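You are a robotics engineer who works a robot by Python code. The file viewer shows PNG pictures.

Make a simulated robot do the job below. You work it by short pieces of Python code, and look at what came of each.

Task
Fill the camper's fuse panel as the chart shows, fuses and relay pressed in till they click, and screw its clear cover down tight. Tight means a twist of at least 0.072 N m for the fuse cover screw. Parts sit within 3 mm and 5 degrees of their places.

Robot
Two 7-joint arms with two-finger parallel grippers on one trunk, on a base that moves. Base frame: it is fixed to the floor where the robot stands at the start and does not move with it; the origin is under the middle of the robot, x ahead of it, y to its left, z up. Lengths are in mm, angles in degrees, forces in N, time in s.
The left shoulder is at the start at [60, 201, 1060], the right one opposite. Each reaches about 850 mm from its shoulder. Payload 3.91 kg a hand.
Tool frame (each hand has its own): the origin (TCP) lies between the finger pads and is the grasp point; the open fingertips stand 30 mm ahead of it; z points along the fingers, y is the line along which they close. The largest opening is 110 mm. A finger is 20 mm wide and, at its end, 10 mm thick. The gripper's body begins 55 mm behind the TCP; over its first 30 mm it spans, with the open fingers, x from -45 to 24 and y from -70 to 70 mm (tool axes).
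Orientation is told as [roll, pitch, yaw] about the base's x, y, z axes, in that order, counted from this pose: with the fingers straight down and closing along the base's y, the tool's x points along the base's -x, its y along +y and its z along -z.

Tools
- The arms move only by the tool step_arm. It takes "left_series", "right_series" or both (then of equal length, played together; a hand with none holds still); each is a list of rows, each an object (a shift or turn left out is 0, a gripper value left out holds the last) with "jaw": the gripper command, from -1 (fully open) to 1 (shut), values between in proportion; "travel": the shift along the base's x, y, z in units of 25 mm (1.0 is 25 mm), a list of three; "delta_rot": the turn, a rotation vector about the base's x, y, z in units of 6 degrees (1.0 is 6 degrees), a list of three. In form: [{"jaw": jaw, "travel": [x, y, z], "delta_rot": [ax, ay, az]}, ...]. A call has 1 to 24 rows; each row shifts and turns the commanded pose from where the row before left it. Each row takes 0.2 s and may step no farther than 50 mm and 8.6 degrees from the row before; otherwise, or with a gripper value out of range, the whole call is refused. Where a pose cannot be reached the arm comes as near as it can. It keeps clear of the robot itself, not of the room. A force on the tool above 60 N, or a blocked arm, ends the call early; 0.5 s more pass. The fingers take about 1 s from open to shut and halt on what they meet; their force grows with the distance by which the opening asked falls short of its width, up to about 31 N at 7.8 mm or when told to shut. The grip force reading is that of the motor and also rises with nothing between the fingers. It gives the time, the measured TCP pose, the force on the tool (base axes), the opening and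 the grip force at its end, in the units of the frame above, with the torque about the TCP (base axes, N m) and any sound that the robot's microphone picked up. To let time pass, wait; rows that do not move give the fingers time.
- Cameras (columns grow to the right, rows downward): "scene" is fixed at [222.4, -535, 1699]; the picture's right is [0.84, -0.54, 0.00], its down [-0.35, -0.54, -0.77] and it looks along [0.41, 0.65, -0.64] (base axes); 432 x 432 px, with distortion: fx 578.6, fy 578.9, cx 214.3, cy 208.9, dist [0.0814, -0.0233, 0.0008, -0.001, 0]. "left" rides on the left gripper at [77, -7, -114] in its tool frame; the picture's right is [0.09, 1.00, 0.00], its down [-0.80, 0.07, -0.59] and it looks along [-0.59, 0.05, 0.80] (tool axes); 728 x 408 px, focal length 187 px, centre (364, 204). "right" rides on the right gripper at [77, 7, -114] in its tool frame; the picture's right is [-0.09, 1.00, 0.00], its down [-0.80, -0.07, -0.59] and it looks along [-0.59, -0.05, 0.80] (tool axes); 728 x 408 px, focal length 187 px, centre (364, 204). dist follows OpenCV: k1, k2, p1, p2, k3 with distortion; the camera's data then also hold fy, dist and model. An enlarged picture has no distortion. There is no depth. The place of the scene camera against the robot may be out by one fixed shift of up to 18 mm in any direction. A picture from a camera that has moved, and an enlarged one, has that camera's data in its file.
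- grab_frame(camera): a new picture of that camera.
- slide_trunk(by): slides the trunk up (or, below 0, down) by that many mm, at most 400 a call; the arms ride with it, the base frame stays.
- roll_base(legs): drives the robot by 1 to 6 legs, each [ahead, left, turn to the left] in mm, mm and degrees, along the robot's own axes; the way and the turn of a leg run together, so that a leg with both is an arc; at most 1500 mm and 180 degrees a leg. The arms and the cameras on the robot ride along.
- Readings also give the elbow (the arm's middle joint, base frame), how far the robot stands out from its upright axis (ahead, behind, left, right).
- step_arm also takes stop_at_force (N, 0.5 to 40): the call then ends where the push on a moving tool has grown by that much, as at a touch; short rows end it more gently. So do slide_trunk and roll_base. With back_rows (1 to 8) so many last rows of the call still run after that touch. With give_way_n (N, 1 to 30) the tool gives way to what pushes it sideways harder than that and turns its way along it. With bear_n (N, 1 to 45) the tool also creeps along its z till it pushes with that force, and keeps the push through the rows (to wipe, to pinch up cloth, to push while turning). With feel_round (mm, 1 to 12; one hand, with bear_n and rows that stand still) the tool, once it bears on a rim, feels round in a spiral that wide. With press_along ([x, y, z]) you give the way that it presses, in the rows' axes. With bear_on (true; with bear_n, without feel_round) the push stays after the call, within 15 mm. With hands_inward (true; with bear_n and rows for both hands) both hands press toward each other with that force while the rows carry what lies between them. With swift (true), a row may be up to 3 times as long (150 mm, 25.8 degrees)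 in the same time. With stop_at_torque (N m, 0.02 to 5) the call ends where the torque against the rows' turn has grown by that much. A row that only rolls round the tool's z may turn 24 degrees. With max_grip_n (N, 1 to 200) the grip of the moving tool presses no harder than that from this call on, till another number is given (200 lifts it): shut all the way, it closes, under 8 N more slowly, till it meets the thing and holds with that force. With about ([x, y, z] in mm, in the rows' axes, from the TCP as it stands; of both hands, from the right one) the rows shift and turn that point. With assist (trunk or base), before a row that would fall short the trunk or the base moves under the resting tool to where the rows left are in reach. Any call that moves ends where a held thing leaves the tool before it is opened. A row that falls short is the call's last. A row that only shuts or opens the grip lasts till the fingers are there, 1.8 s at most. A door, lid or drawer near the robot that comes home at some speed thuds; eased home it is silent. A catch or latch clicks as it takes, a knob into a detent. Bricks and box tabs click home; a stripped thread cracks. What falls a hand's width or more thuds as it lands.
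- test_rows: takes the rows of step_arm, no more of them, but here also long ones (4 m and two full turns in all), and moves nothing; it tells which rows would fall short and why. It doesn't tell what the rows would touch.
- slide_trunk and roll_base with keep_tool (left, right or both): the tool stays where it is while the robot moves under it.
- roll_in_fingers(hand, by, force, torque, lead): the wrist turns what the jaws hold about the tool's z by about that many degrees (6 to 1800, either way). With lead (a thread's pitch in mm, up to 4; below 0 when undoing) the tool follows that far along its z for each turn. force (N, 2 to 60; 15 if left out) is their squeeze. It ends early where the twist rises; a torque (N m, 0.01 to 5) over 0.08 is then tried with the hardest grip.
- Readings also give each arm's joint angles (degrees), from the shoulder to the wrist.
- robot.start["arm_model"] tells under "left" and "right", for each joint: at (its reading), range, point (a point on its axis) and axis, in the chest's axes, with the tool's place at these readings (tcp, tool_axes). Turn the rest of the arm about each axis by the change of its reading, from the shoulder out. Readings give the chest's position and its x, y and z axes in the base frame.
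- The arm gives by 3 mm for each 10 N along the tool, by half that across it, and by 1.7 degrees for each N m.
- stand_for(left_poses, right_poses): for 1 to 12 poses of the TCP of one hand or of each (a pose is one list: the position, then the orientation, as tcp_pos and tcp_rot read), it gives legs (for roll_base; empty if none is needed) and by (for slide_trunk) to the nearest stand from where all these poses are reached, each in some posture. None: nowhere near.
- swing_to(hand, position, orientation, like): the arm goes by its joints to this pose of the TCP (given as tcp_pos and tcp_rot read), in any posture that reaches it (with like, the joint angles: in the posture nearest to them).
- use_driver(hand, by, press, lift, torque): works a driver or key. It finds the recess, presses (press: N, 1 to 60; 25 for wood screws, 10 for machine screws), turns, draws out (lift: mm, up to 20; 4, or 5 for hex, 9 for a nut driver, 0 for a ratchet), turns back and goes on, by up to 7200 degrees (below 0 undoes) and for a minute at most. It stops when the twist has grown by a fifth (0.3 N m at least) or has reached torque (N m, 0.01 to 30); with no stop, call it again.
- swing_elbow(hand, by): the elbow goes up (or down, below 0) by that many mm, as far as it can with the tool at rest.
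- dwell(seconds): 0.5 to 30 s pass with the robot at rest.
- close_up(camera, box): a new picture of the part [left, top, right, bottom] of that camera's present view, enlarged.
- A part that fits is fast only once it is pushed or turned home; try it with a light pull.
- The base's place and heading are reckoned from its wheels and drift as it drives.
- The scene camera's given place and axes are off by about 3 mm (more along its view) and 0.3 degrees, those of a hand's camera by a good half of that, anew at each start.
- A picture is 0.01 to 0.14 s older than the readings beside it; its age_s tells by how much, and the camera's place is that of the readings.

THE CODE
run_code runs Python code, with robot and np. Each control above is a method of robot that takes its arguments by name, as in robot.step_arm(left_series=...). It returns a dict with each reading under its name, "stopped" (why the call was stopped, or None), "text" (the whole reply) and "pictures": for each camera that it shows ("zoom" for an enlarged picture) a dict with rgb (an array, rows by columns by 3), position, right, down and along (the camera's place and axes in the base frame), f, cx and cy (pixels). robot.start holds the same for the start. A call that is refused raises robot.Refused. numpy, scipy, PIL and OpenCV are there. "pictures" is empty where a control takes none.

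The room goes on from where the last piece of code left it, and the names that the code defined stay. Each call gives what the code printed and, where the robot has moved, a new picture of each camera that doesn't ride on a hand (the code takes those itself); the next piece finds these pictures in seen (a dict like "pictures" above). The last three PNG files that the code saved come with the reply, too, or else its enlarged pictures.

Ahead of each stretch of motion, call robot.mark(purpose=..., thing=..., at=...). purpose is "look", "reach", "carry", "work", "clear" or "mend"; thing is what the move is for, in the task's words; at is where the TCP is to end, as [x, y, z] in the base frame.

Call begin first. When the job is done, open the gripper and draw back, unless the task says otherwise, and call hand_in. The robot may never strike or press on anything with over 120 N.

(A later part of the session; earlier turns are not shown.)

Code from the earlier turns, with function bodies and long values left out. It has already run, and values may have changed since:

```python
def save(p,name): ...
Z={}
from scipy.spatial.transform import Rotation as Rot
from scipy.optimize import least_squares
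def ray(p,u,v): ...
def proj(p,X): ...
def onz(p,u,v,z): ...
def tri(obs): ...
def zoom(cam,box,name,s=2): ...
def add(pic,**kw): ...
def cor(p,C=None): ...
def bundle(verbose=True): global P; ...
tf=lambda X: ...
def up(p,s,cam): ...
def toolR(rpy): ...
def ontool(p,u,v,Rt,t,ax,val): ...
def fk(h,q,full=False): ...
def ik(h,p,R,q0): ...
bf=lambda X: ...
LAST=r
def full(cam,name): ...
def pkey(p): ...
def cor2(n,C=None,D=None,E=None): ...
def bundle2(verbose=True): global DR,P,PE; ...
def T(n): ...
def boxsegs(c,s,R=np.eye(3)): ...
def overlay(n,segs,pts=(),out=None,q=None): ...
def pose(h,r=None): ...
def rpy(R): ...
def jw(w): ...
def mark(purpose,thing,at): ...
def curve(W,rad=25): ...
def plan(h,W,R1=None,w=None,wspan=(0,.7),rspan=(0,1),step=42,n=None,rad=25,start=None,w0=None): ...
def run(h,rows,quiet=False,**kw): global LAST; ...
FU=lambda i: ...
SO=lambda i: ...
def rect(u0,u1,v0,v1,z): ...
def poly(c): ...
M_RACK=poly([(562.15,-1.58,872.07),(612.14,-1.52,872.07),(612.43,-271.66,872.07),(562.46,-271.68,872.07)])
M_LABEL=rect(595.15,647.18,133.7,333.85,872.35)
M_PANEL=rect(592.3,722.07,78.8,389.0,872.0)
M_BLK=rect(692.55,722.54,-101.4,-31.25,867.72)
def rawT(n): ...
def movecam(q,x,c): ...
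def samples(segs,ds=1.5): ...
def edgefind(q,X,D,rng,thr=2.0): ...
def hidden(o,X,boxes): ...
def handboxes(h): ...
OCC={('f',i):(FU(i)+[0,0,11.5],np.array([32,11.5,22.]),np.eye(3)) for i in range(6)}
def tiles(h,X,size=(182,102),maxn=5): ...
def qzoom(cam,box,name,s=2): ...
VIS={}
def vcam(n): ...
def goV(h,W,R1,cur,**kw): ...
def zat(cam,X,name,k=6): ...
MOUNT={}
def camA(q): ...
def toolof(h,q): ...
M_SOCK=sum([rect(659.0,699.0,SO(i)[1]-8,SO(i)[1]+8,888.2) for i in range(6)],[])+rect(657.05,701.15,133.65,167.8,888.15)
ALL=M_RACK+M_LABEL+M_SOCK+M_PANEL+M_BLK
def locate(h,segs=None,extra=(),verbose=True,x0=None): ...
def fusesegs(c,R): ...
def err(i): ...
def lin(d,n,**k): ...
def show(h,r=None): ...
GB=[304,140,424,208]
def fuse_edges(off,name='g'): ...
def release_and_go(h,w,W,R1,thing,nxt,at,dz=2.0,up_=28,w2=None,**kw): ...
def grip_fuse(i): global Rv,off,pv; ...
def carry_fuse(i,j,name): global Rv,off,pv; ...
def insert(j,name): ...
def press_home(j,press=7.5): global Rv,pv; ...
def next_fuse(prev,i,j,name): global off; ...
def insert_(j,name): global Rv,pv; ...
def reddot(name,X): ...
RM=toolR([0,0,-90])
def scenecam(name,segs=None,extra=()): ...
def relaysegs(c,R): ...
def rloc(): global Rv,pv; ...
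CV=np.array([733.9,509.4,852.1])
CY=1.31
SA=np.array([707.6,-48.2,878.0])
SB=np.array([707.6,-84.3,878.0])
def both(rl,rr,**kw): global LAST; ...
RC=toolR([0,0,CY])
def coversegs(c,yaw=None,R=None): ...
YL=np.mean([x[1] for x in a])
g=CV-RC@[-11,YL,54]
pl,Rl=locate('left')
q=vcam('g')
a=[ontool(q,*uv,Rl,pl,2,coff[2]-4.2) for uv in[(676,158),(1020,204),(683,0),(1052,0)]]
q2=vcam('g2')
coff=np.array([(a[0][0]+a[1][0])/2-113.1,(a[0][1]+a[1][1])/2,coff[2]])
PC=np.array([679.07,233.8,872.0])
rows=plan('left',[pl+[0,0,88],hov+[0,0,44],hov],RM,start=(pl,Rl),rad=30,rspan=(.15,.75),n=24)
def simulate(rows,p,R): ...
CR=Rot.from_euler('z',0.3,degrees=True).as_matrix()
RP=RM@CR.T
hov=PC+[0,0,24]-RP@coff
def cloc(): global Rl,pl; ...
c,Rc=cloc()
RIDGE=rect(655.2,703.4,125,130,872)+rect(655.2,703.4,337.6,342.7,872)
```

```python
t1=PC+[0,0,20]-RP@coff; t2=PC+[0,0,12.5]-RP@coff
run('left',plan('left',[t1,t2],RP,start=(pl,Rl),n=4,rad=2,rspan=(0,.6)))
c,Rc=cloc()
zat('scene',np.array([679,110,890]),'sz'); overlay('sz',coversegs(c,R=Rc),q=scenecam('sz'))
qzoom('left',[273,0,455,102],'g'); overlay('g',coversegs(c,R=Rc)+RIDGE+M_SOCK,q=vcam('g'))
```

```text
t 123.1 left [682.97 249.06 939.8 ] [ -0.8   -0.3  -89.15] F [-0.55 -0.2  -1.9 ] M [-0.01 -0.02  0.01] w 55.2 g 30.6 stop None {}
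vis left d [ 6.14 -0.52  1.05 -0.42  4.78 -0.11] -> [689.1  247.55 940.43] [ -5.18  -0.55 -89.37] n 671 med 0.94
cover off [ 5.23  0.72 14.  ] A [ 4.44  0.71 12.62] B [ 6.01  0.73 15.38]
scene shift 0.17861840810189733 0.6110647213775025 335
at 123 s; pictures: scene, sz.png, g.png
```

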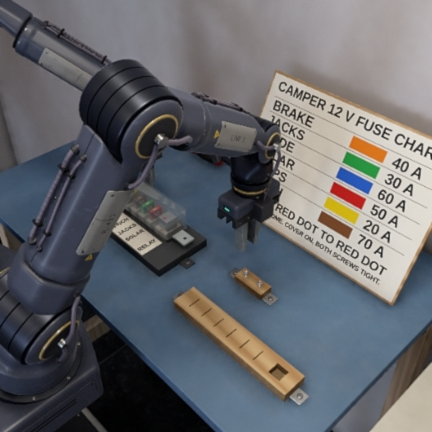

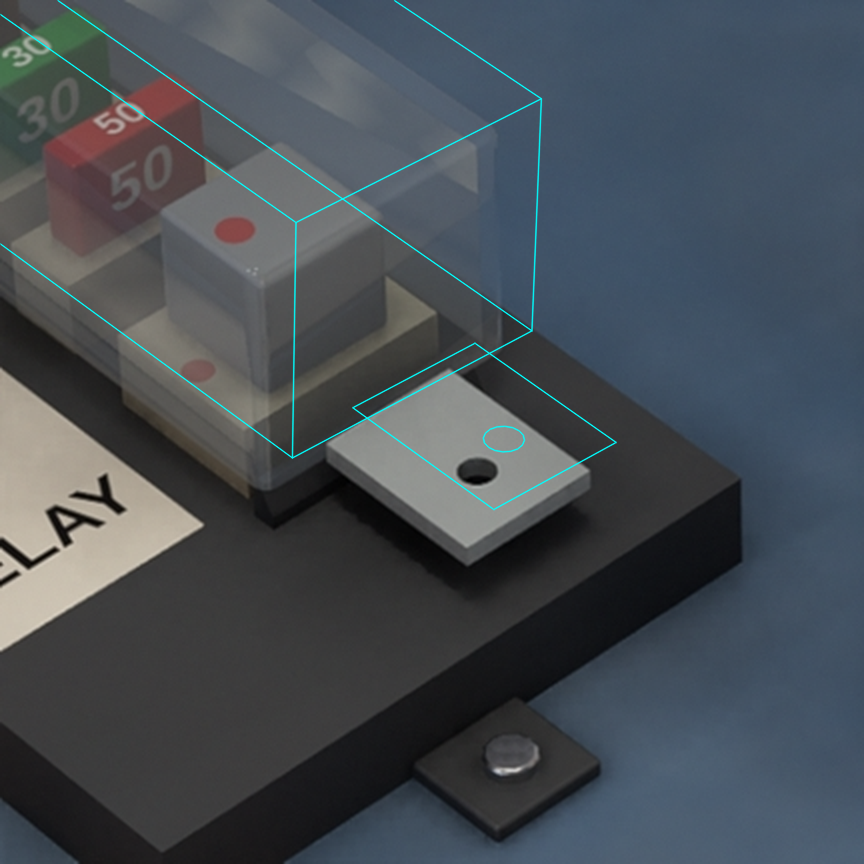

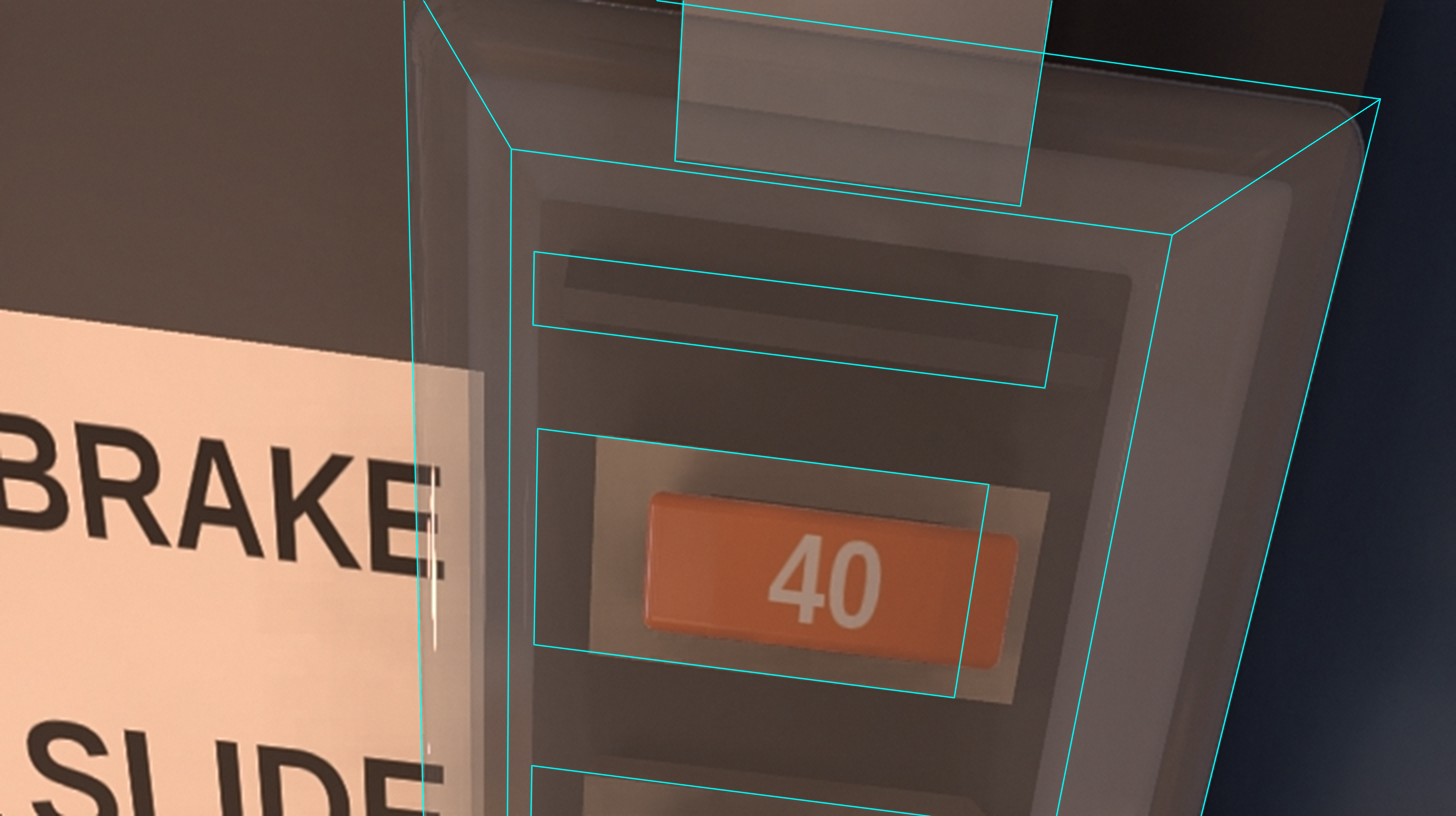

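```python
XH={'left':[np.array([-3.79,-2.04,.77,.18,-.43,-.04]),np.array([.5,.5,0,-.25,.22,-.1])],'right':[np.array([-2,-.5,0,0,-.17,0]),np.array([.6,1,.2,.03,.1,0])]}
def locate(h,segs=None,extra=(),verbose=True):
    segs=ALL if segs is None else segs
    p,R=pose(h); X,D=samples(segs)
    o=p+R@MOUNT[h][0]
    k=~hidden(o,X,handboxes('left')+handboxes('right')+list(OCC.values())+list(extra)); X,D=X[k],D[k]
    Q=[]
    for i,b in enumerate(tiles(h,X)):
        qzoom(h,b,'_z%d'%i); q=rawT('_z%d'%i); q['_f']=q['rgb'].astype(np.float32); Q.append(q)
    p,R=toolof(h,Q[0]); best=None
    for x in [np.zeros(6)]+XH[h]:
        for rng,fs in((24,5),(14,3),(8,1.5),(5,.7)):
            M=[edgefind(movecam(q,x,p),X,D,rng,1.5) for q in Q]
            def res(x):
                return np.concatenate([((proj(movecam(q,x,p),X[I])-uv)*nn).sum(1) for q,(I,uv,nn) in zip(Q,M)]+[x/np.array([10,10,10,1,1,1])]*25)
            s=least_squares(res,x,loss='cauchy',f_scale=fs); x=s.x
        f=s.fun[:-150]; sc=(abs(f)<1.2).sum()
        if best is None or sc>best[0]: best=(sc,x,f)
    sc,x,f=best
    pv=p+x[:3]; Rv=Rot.from_rotvec(np.radians(x[3:])).as_matrix()@R
    VIS[h]=(x,p)
    if verbose: print('vis',h,'d',x,'->',pv,rpy(Rv),'n',sc,'/',len(f),'med',round(float(np.median(abs(f))),2))
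    return pv,Rv
c,Rc=cloc()
qs=scenecam('sz'); overlay('sz',coversegs(c,R=Rc),q=qs); overlay('g',coversegs(c,R=Rc)+RIDGE+M_SOCK,q=vcam('g'))
print('hole B by scene',onz(qs,477,471.5,(c+Rc@[-136,0,4])[2]))
```

```text
vis left d [-4.02 -1.07  0.2   0.18 -0.34 -0.15] -> [678.94 247.   939.59] [ -0.06  -0.01 -89.43] n 939 / 993 med 0.46
cover off [-0.07  0.74 12.81] A [-0.7   0.74 12.78] B [ 0.56  0.74 12.83]
scene shift 0.17861840810189733 0.6110647213775025 335
hole B by scene [678.48  97.63 888.83]
at 123 s; pictures: sz.png, g.png
```

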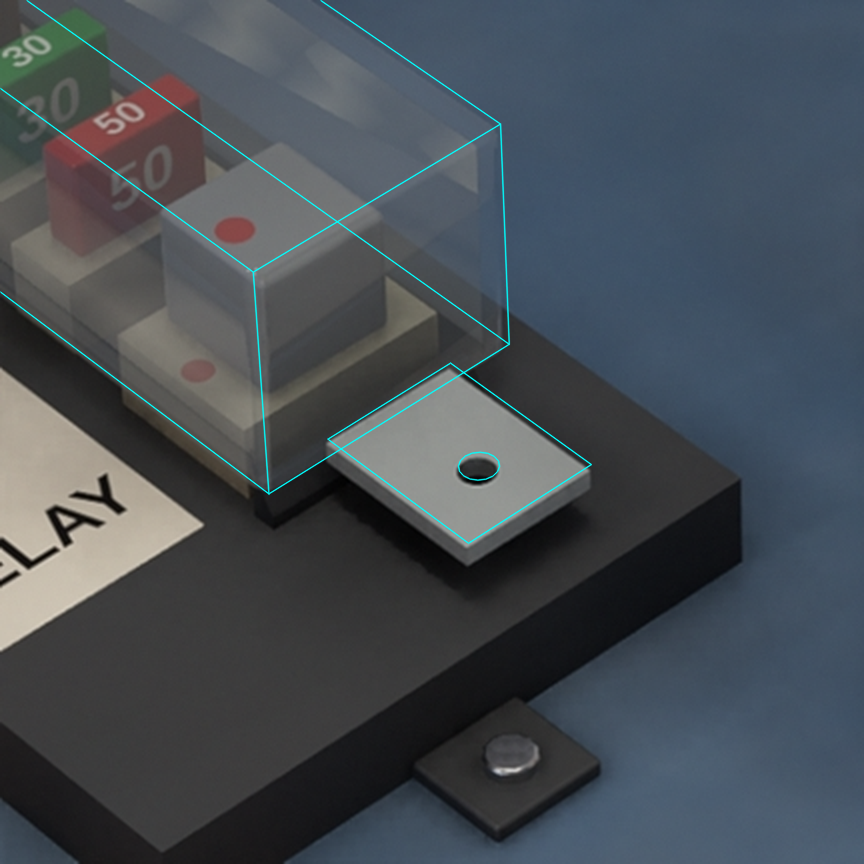

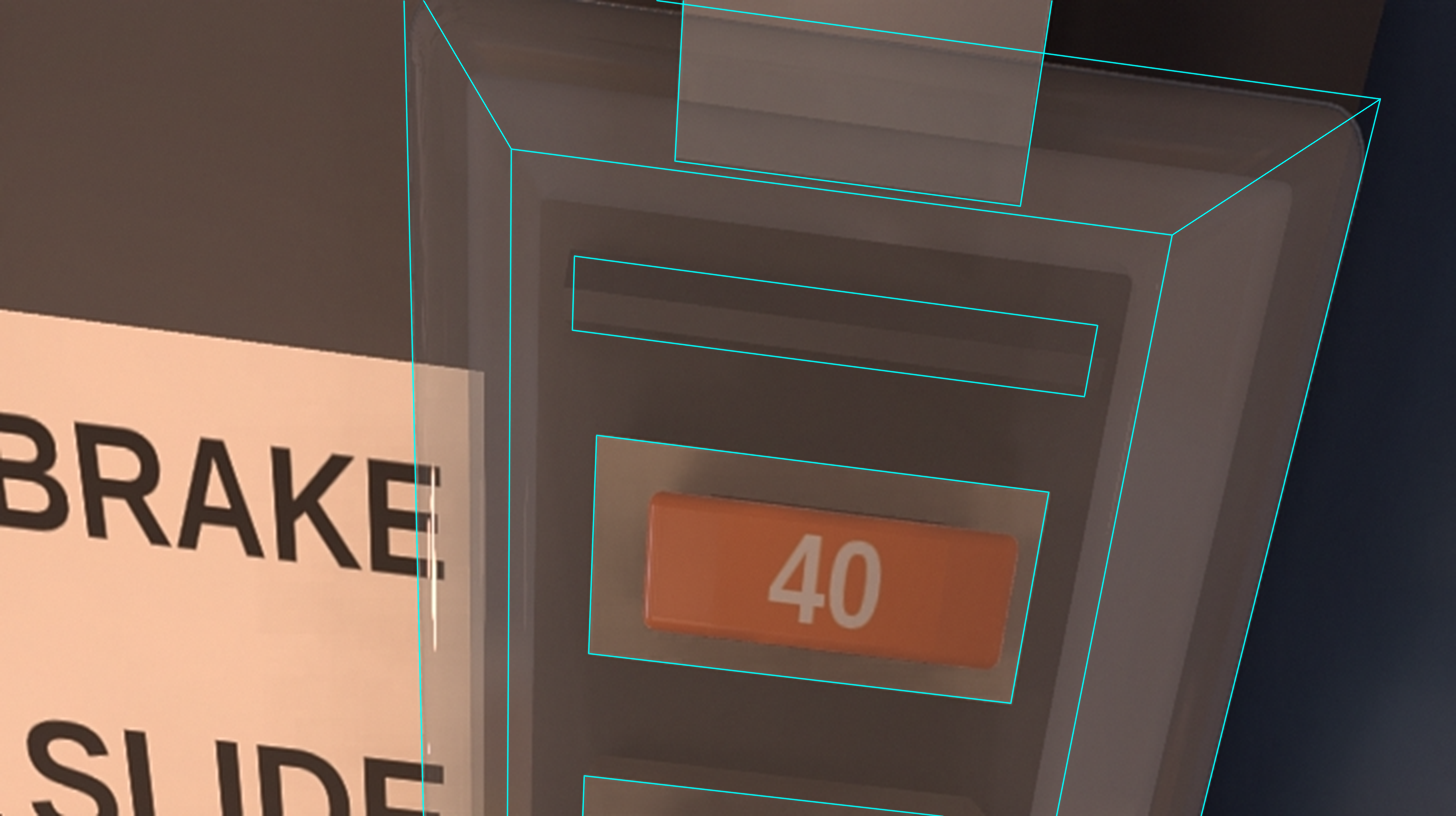

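```python
rows=lin([.25,-.5,-2],1,delta_rot=[0,0,-.15/6])+lin([0,0,-13],5)
run('left',rows,stop_at_force=6)
c,Rc=cloc()
zat('scene',np.array([679,110,890]),'sz'); qs=scenecam('sz'); overlay('sz',coversegs(PC,90),q=qs)
qzoom('left',[273,0,455,102],'g'); overlay('g',coversegs(PC,90),q=vcam('g'))
```

```text
t 125.0 left [683.07 248.53 928.  ] [ -0.7   -0.3  -89.15] F [ 1.37 -0.79 -0.9 ] M [-0.01 -0.03  0.07] w 55.2 g 31.0 stop stopped in row 6 (left hand): the force on the tool changed by as much as was asked; the commanded pose now lies on the row's line, as far along as the tool got {}
vis left d [-3.43 -0.78  1.38  0.03 -0.31 -0.01] -> [679.07 247.02 928.22] [ -0.01  -0.12 -89.47] n 815 / 874 med 0.48
cover off [0.1  0.66 1.46] A [-0.44  0.65  1.17] B [0.65 0.66 1.75]
scene shift 0.18689521127259923 0.6139160899393801 336
at 125 s; pictures: scene, sz.png, g.png
```

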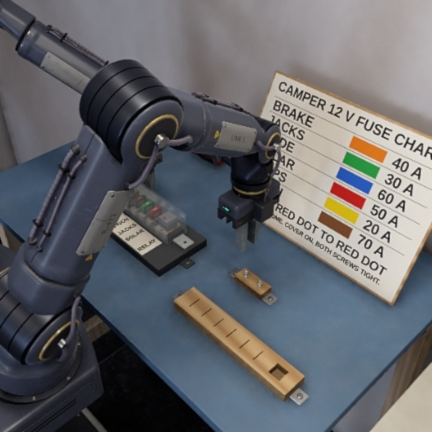

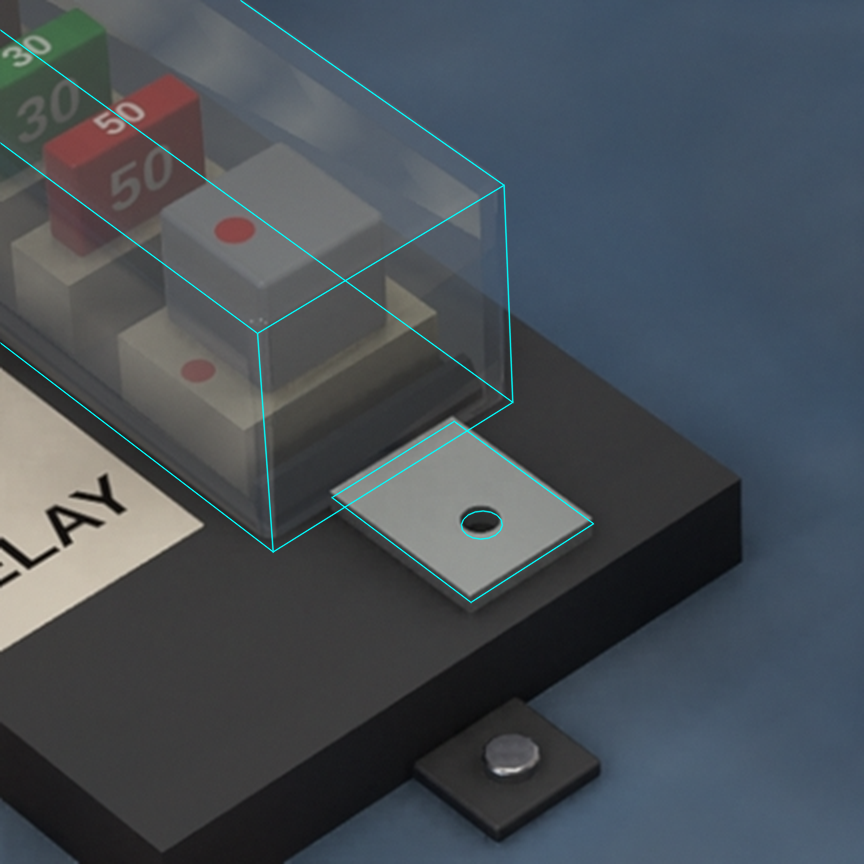

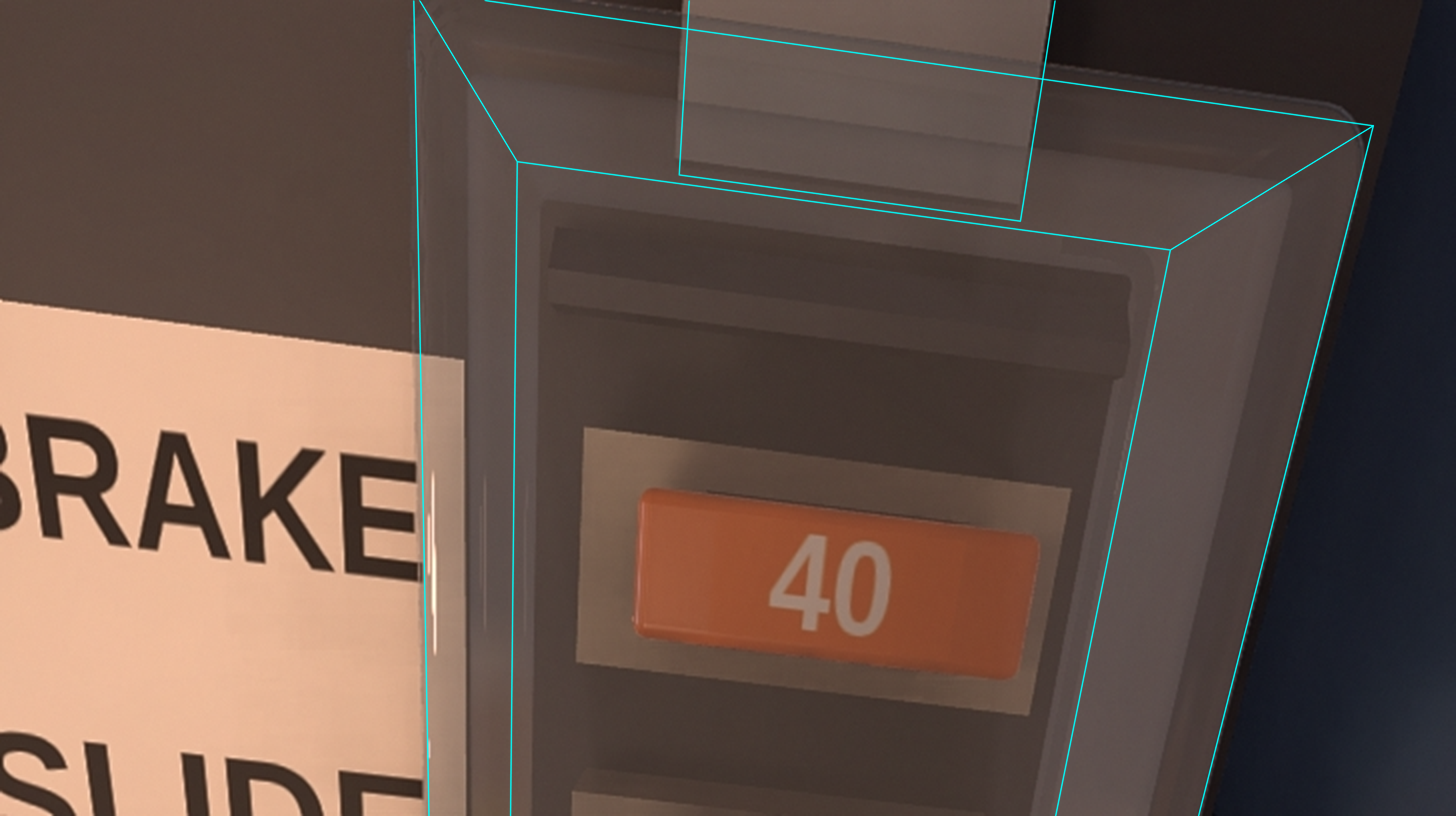

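```python
run('left',lin([0,-.6,-.3],1)+lin([0,0,-1.5],1))
c,Rc=cloc()
mark('clear','fuse cover',[690,600,1060])
run('left',[{'jaw':jw(70)}],quiet=True)
pv,Rv=locate('right')
qzoom('right',[273,110,455,212],'g'); overlay('g',M_BLK,[SA,SB],q=vcam('g'))
zat('scene',np.array([679,110,890]),'sz'); qs=scenecam('sz'); overlay('sz',coversegs(PC,90),q=qs)
zat('scene',SA+[0,0,45],'sz2',5);
```

```text
t 125.5 left [682.76 248.49 927.8 ] [ -0.5   -0.2  -89.25] F [-0.02  0.92  4.2 ] M [-0.04 -0.13  0.  ] w 55.2 g 30.7 stop None {}
vis left d [-4.24 -1.11  1.5   0.09 -0.24 -0.09] -> [678.87 246.99 928.06] [  0.16  -0.12 -89.45] n 830 / 898 med 0.5
cover off [0.07 0.62 1.31] A [-0.52  0.62  1.01] B [0.66 0.62 1.6 ]
vis right d [-2.09 -0.57  1.27 -0.13 -0.21  0.13] -> [706.6  -47.72 979.6 ] [ -0.1    0.1  -89.99] n 337 / 396 med 0.39
scene shift 0.19505877856215648 0.6068867221269869 335
at 127 s; pictures: scene, g.png, sz.png, sz2.png
```

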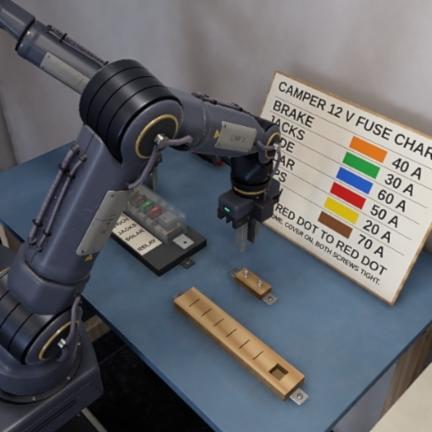

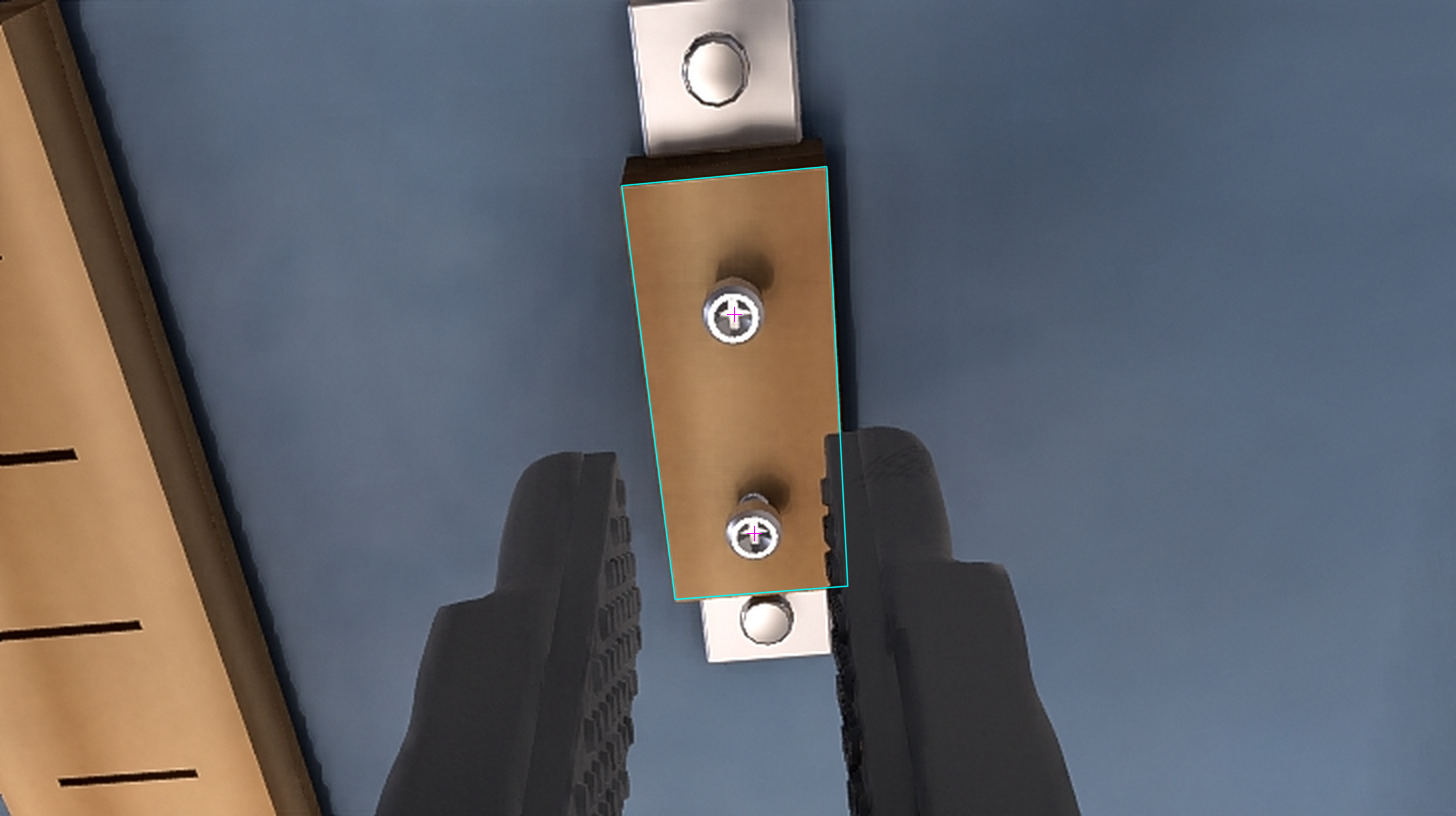

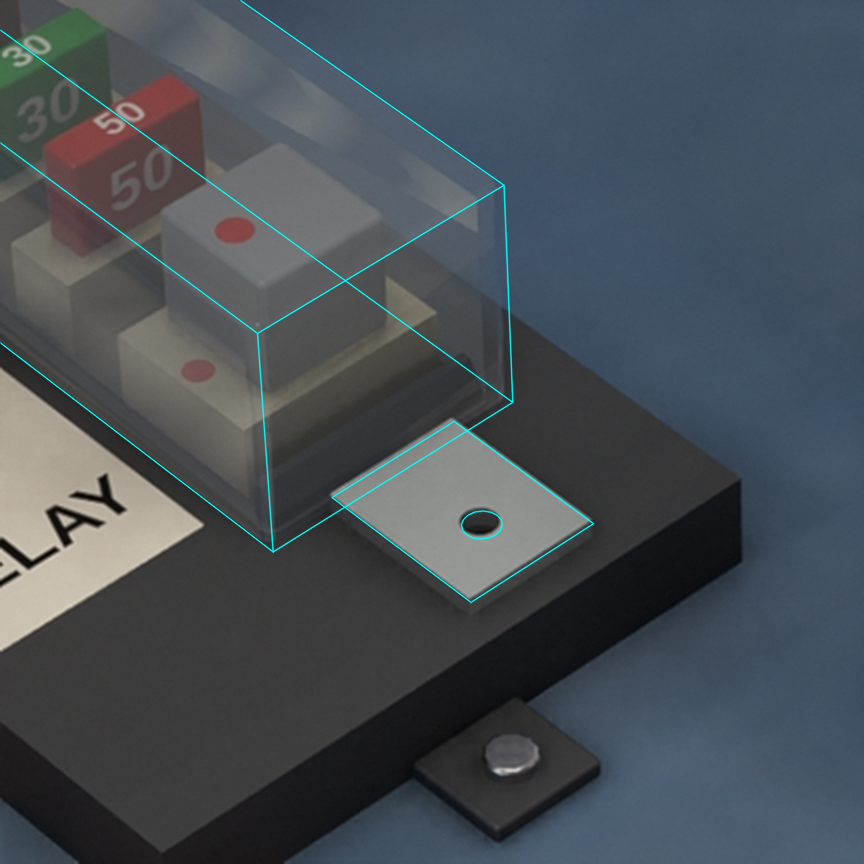

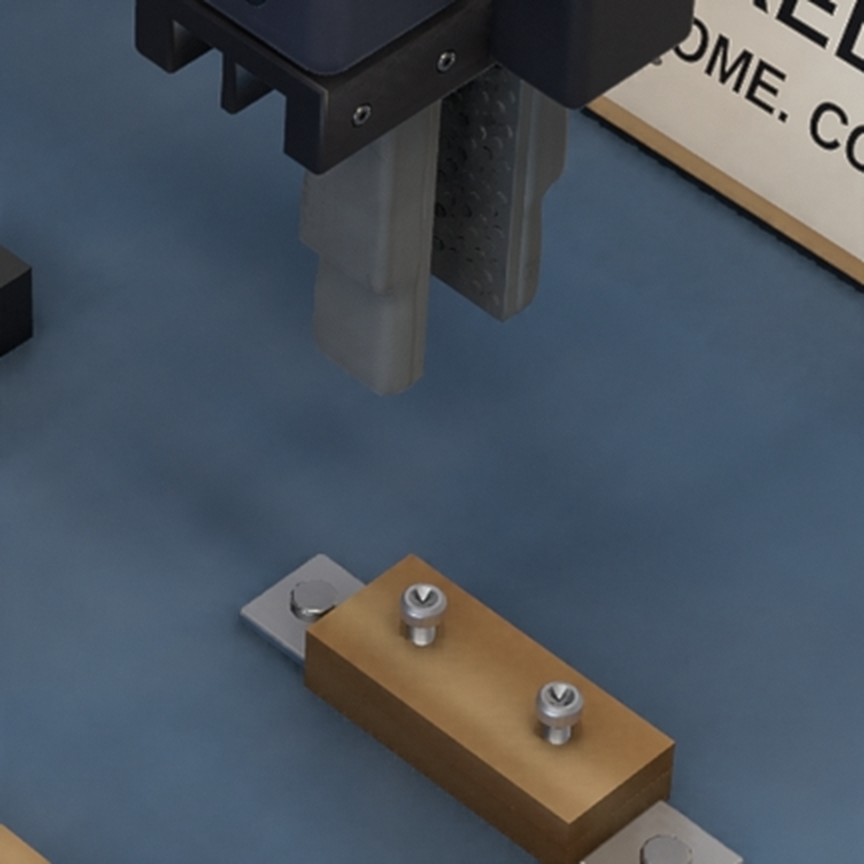

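```python
qs=scenecam('sz2'); q=vcam('g')
print(ontool(qs,503,320,Rv,pv,1,11.9),ontool(qs,440,278,Rv,pv,1,11.9))
for z in(30,31,32,33): print(ontool(q,826,435,Rv,pv,2,z),ontool(q,615,452,Rv,pv,2,z))
print('screw tops',tri([(q,733,316),(qs,423,597.5)]),tri([(q,754,536),(qs,560,695.5)]))
print('head d',np.linalg.norm(onz(q,703,312,876)-onz(q,763,312,876)))
def circ(c,r,R=np.eye(3),n=20): return poly([c+R@[r*np.cos(t),r*np.sin(t),0] for t in np.linspace(0,2*np.pi,n,endpoint=False)])
zat('scene',SA+[0,-18,-5],'sz',12); qs=scenecam('sz')
S=[]
for s_ in(SA,SB): S+=circ(s_,3.5)+circ(s_-[0,0,3.7],4.75)+circ(s_-[0,0,10.3],2.5)
overlay('sz',S,q=qs)
```

```text
scene shift -0.711255091002883 0.3301326215171976 145
[-7.42 11.9  29.43] [ 8.84 11.9  29.64]
[12.   11.67 30.  ] [ 12.08 -10.24  30.  ]
[11.54 11.7  31.  ] [ 11.62 -10.37  31.  ]
[11.08 11.73 32.  ] [ 11.16 -10.49  32.  ]
[10.62 11.76 33.  ] [ 10.7  -10.62  33.  ]
screw tops (array([707.48, -48.28, 878.51]), [0.04, 0.04]) (array([707.6 , -84.49, 878.7 ]), [0.03, 0.03])
head d 8.884303378615279
scene shift -1.1173259417450936 1.8496441221279838 124
at 127 s; pictures: sz.png
```

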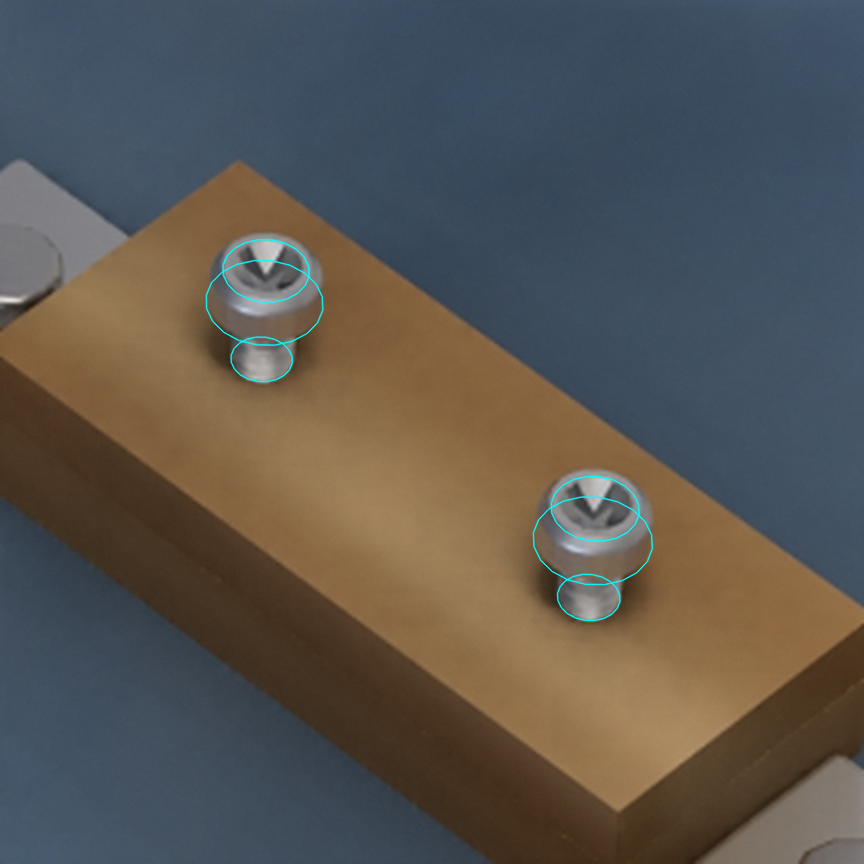

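```python
SA=np.array([707.5,-48.3,878.6]); SB=np.array([707.6,-84.45,878.6])
SOFF=np.array([2.4,.75,23.1])
g=SA-RM@SOFF
rl=plan('left',[pl+[0,0,75],np.array([690,610,1060])],RM,start=(pl,Rl),n=15)
rr=plan('right',[g+[0,0,10]],RM,start=(pv,Rv),n=8)
print(robot.test_rows(left_series=rl)['text'])
mark('reach','fuse cover screw',g)
both(rl,[{}]*7+rr)
pv,Rv=locate('right'); print(pv-g)
assert np.abs((pv-g)[:2]).max()<3
run('right',plan('right',[g+.15*np.r_[(pv-g)[:2],0]],RM,start=(pv,Rv)))
pv,Rv=locate('right'); print(pv-g)
qzoom('right',GB,'g'); overlay('g',M_BLK,[SA,SB],q=vcam('g'))
zat('scene',SA,'sz',8);
```

```text
every row is in reach
t 131.1 left [ 694.44  612.1  1058.2 ] [ -1.     0.   -89.85] F [ 0.18  0.37 -0.7 ] M [-0.01  0.02  0.  ] w 69.6 g 0.1 stop None {}
t 131.1 right [710.5  -48.27 910.4 ] [ -0.5    0.4  -90.35] F [ 0.31 -0.47  0.6 ] M [0.   0.01 0.01] w 19.7 g 0.1 stop None {}
vis right d [-1.83  0.92  2.51 -0.39 -0.23  0.26] -> [706.28 -49.64 912.42] [ -0.13  -0.08 -89.91] n 279 / 291 med 0.21
[-0.47  1.06 10.72]
t 131.8 right [709.98 -48.78 898.6 ] [ -0.5    0.4  -90.35] F [ 0.14 -0.84  0.5 ] M [-0.01  0.03  0.  ] w 19.7 g 0.0 stop None {}
vis right d [-2.25 -0.85  0.04 -0.02  0.15 -0.01] -> [706.39 -50.9  899.49] [ -0.54   0.19 -90.12] n 191 / 197 med 0.09
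[-0.36 -0.2  -2.21]
at 132 s; pictures: scene, g.png, sz.png
```

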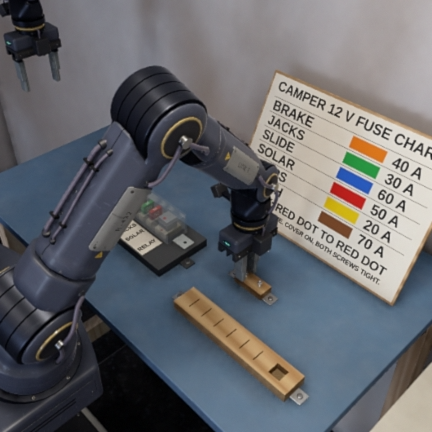

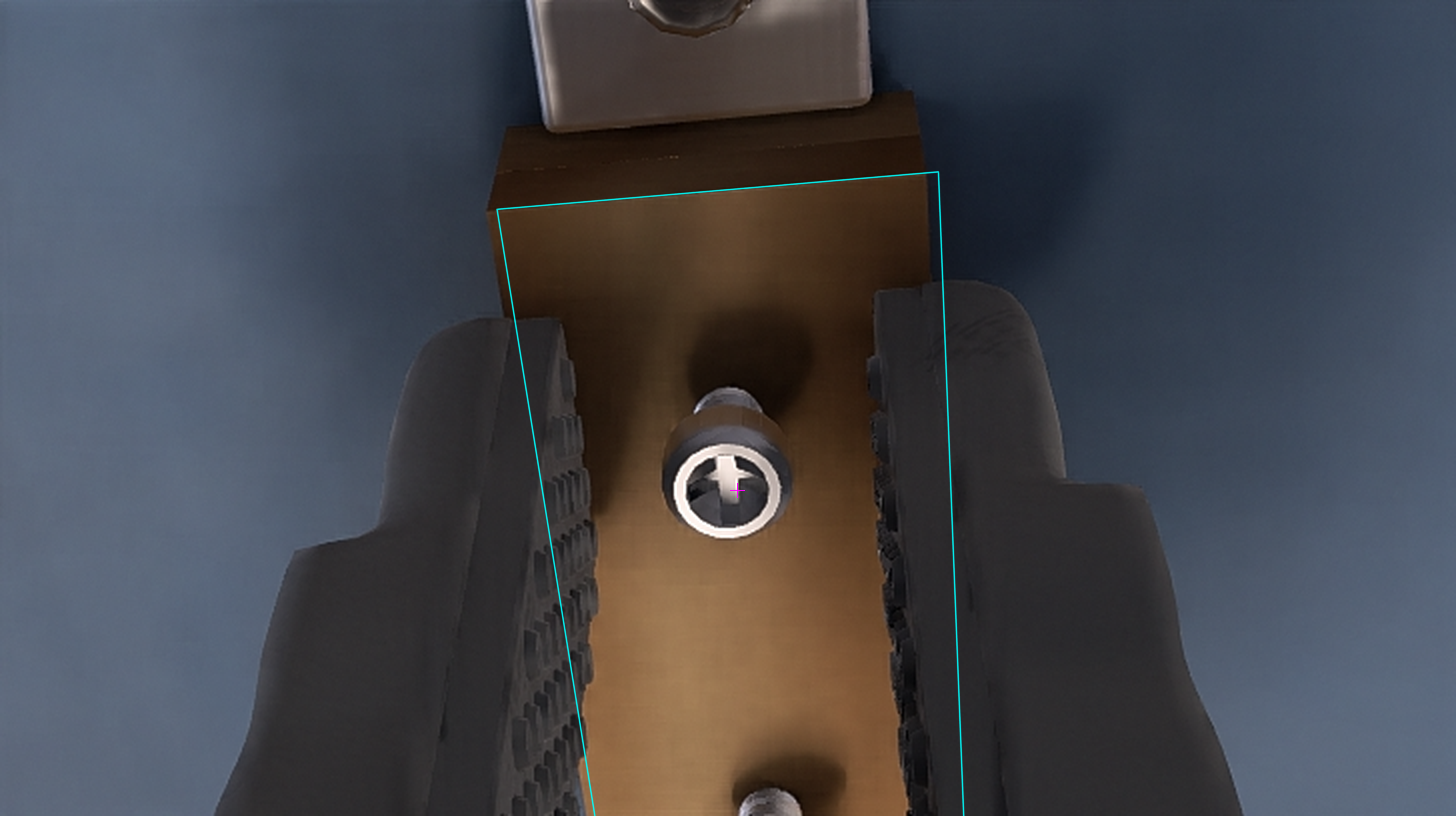

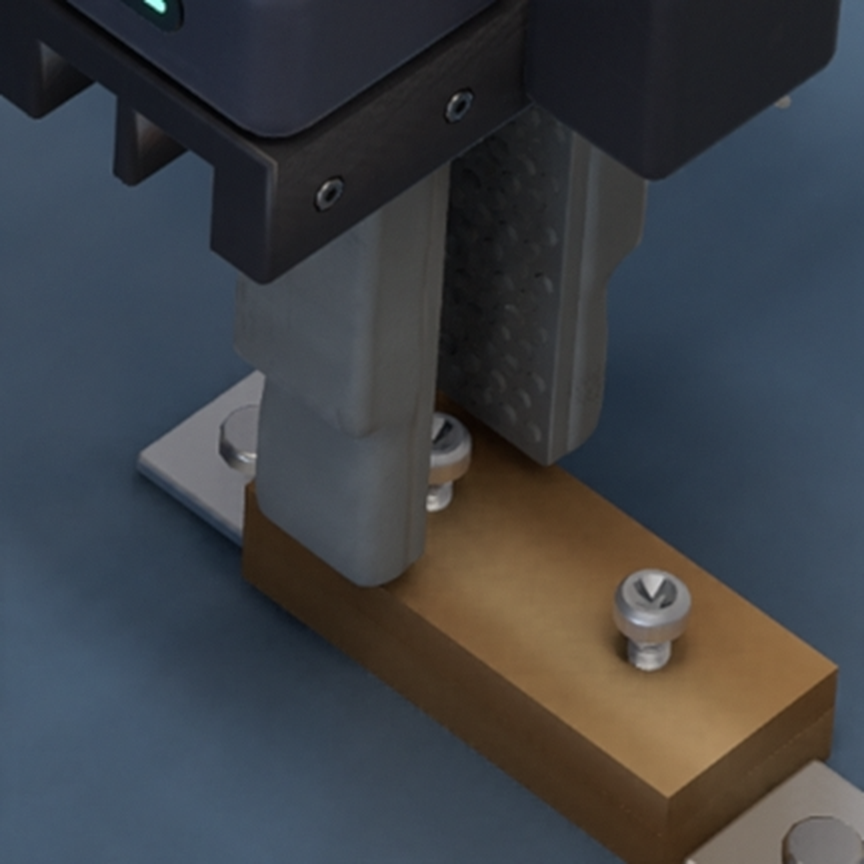

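```python
run('right',lin([-.2,0,1.3],1)+[{'jaw':1.0}])
qzoom('right',GB,'g0'); save(Z['g0'],'g0.png')
assert 6<LAST['right_grip_width']<9.5
HA=np.array([679.08,369.94,872.0]); HB=np.array([679.06,97.63,872.0])
R60=toolR([0,0,-60]); pv=pv+[0,0,1.8]
hov=HB+[0,0,4+14+4.5+9]-R60@SOFF
mark('carry','fuse cover screw',HB+[0,0,16]-R60@SOFF)
run('right',plan('right',[pv+[0,0,42],hov+[0,0,18],hov],R60,start=(pv,Rv),rad=16,rspan=(.3,.85),n=12))
M_TAB=[s for sg in(-1,1) for s in rect(PC[0]-14,PC[0]+14,PC[1]+.3+sg*113,PC[1]+.3+sg*149,876)]
pv,Rv=locate('right'); print(pv-hov)
qzoom('right',GB,'g'); overlay('g',coversegs(PC,90),[pv+Rv@SOFF],q=vcam('g'))
zat('scene',HB+[0,0,20],'sz',8); overlay('sz',[],[pv+Rv@SOFF],q=scenecam('sz'))
```

```text
t 132.7 right [709.16 -47.8  901.6 ] [ -0.5    0.3  -90.25] F [1.14 0.59 0.4 ] M [-0.01 -0.01 -0.01] w 7.8 g 30.9 stop None {}
t 136.2 right [683.   97.8 926.6] [  0.4    0.3  -60.65] F [-0.77 -0.25 -0.1 ] M [-0.01  0.02 -0.01] w 7.8 g 31.1 stop None {}
vis right d [ 2.65  0.95 -3.89  0.19  2.41  0.04] -> [683.83  94.25 923.81] [ -1.64   1.53 -60.37] n 402 / 684 med 0.99
[ 4.22 -0.93 -2.79]
scene shift 1.2359031964081169 1.394169600325153 120
at 136 s; pictures: scene, g0.png, g.png, sz.png
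```

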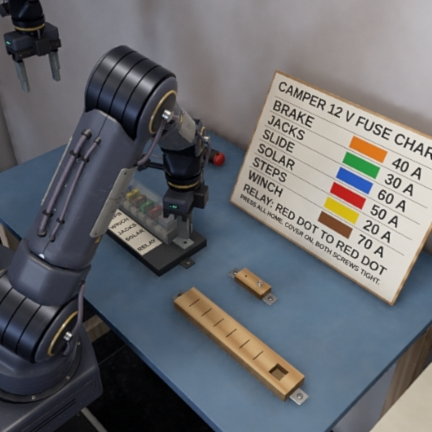

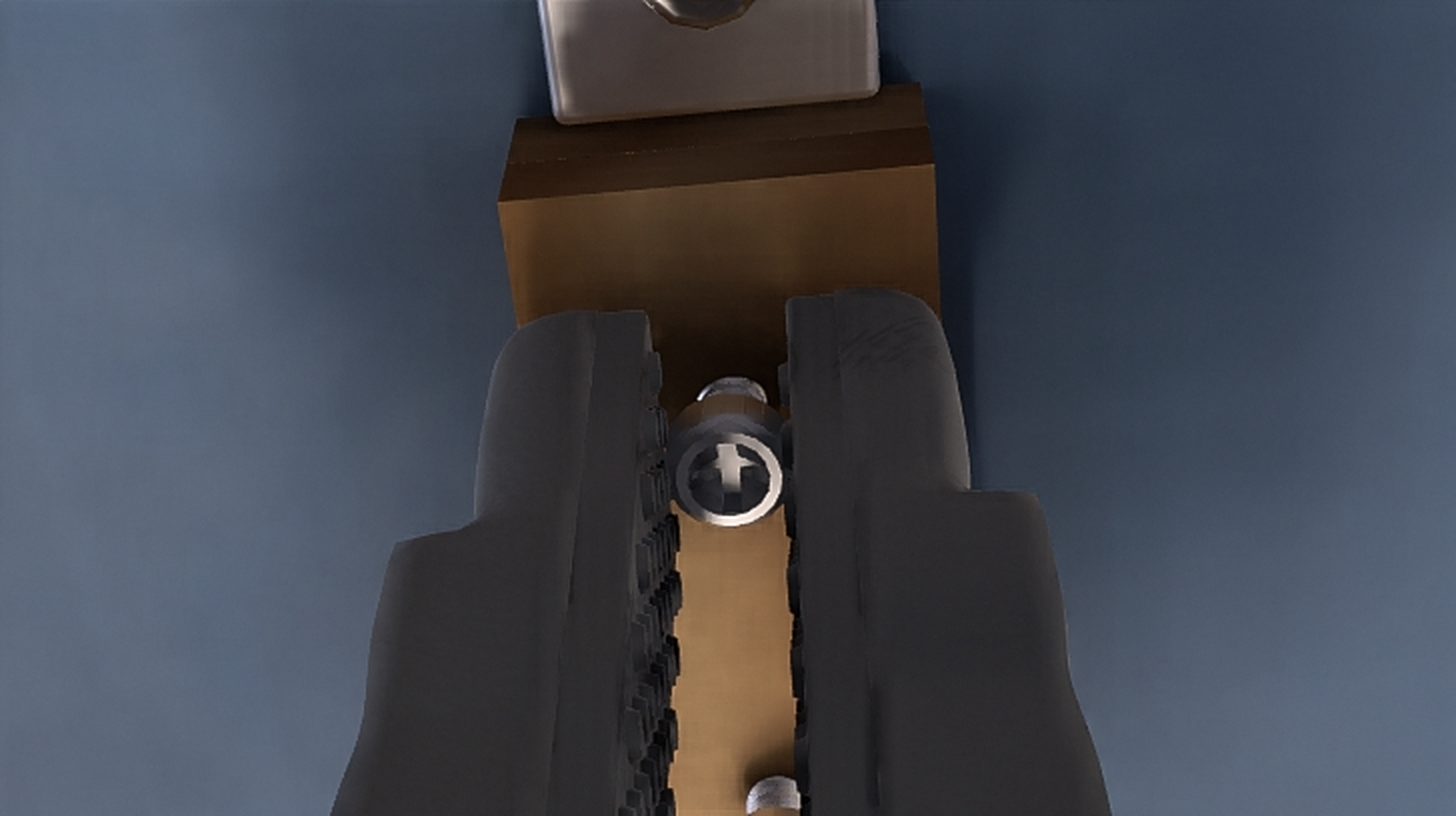

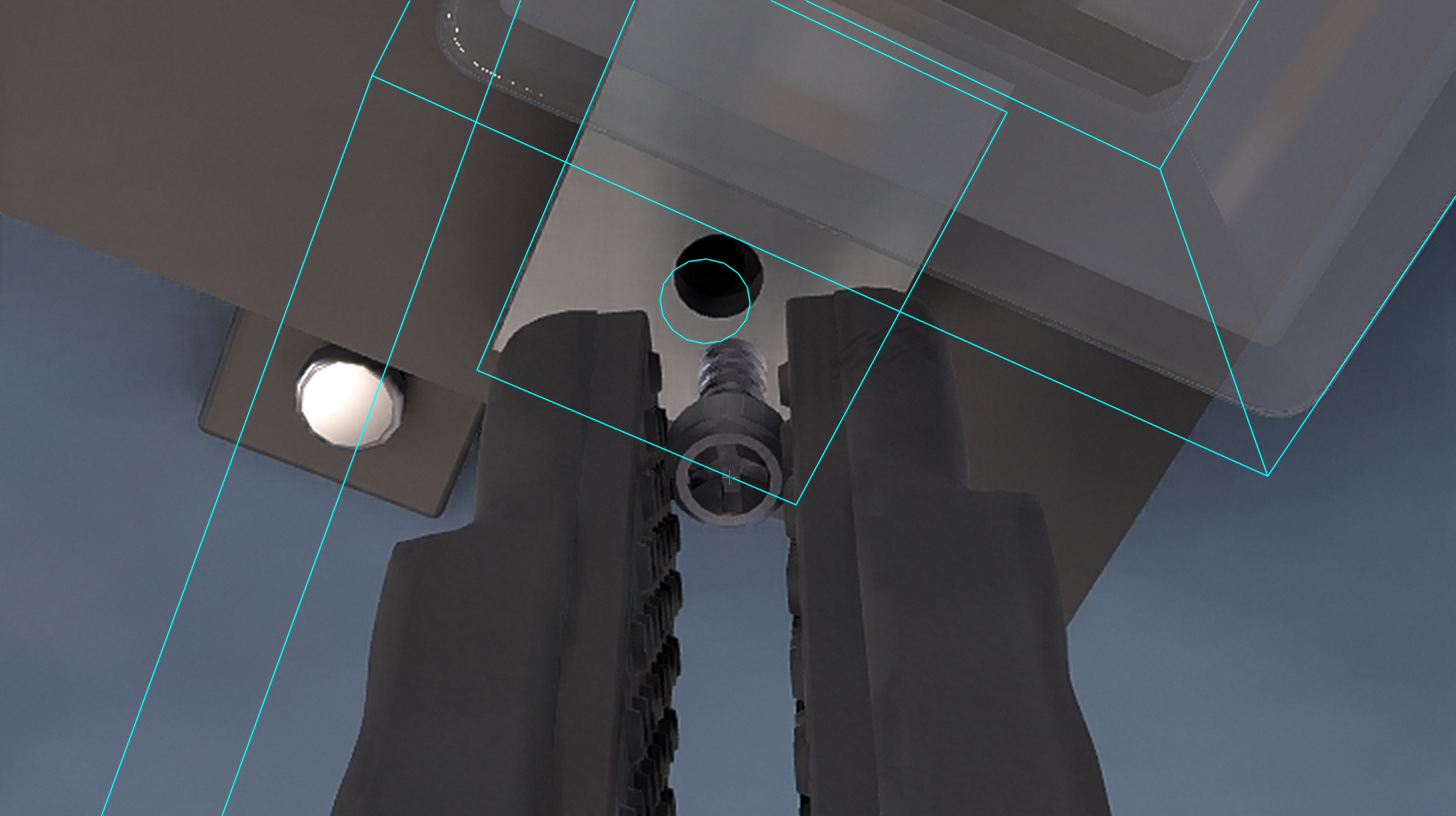

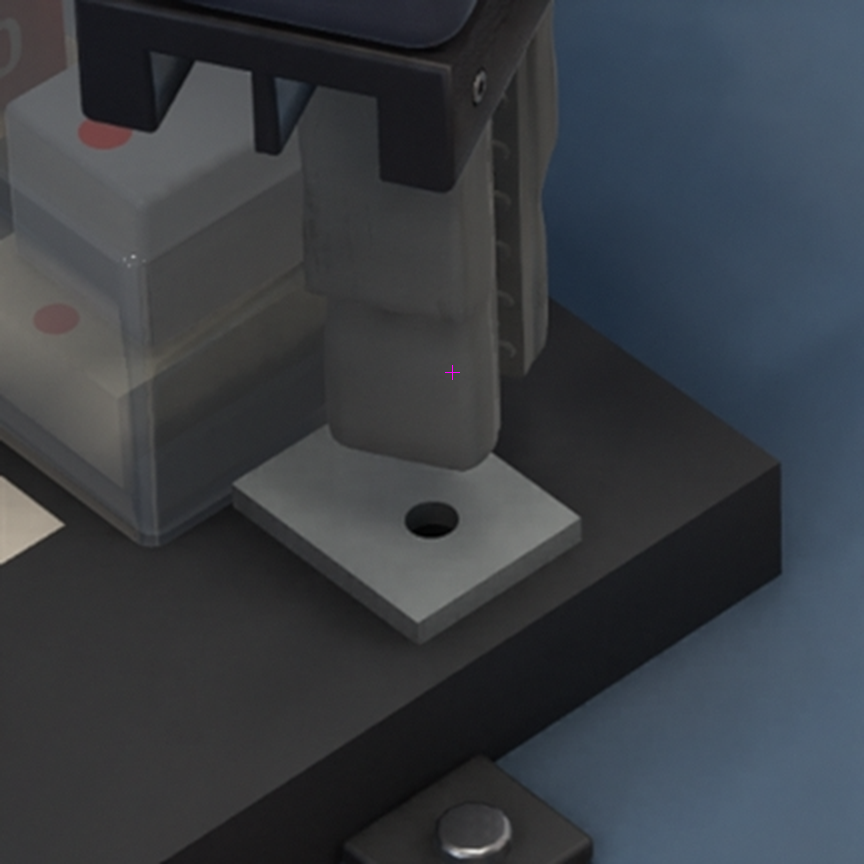

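```python
ALL=M_RACK+M_LABEL+M_SOCK+M_PANEL+M_BLK+M_TAB
XH['right']+=[np.array([-1.5,1.5,0,0,-.1,0]),np.array([0,2.5,0,0,0,0]),np.array([-1.5,3,0,0,0,0])]
pv,Rv=locate('right'); print(pv-hov)
full('right','rf'); overlay('rf',M_LABEL+M_SOCK+M_PANEL+M_TAB,q=vcam('rf'))
q=vcam('g')
def screwsegs(L=12): return circ(pv+Rv@SOFF,3.6,Rv)+circ(pv+Rv@(SOFF+[0,0,4.5]),4.5,Rv)+circ(pv+Rv@(SOFF+[0,0,4.5+L]),2.2,Rv)
print(ontool(q,729,479,Rv,pv,2,23.1),np.linalg.norm(ontool(q,676,479,Rv,pv,2,23.1)-ontool(q,782,479,Rv,pv,2,23.1)))
print('tip',ontool(q,733,338,Rv,pv,0,2.4+2.2))
overlay('g',M_TAB+circ(HB,2.5)+circ(HB+[0,0,4],3.5)+screwsegs(),q=q)
```

```text
vis right d [ 2.62  0.95 -3.87  0.18  2.4   0.04] -> [683.8   94.25 923.83] [ -1.63   1.52 -60.38] n 413 / 764 med 1.1
[ 4.19 -0.93 -2.77]
[ 2.22  0.74 23.1 ] 7.322288157435831
tip [ 4.6   1.24 40.21]
at 136 s; pictures: rf.png, g.png
```

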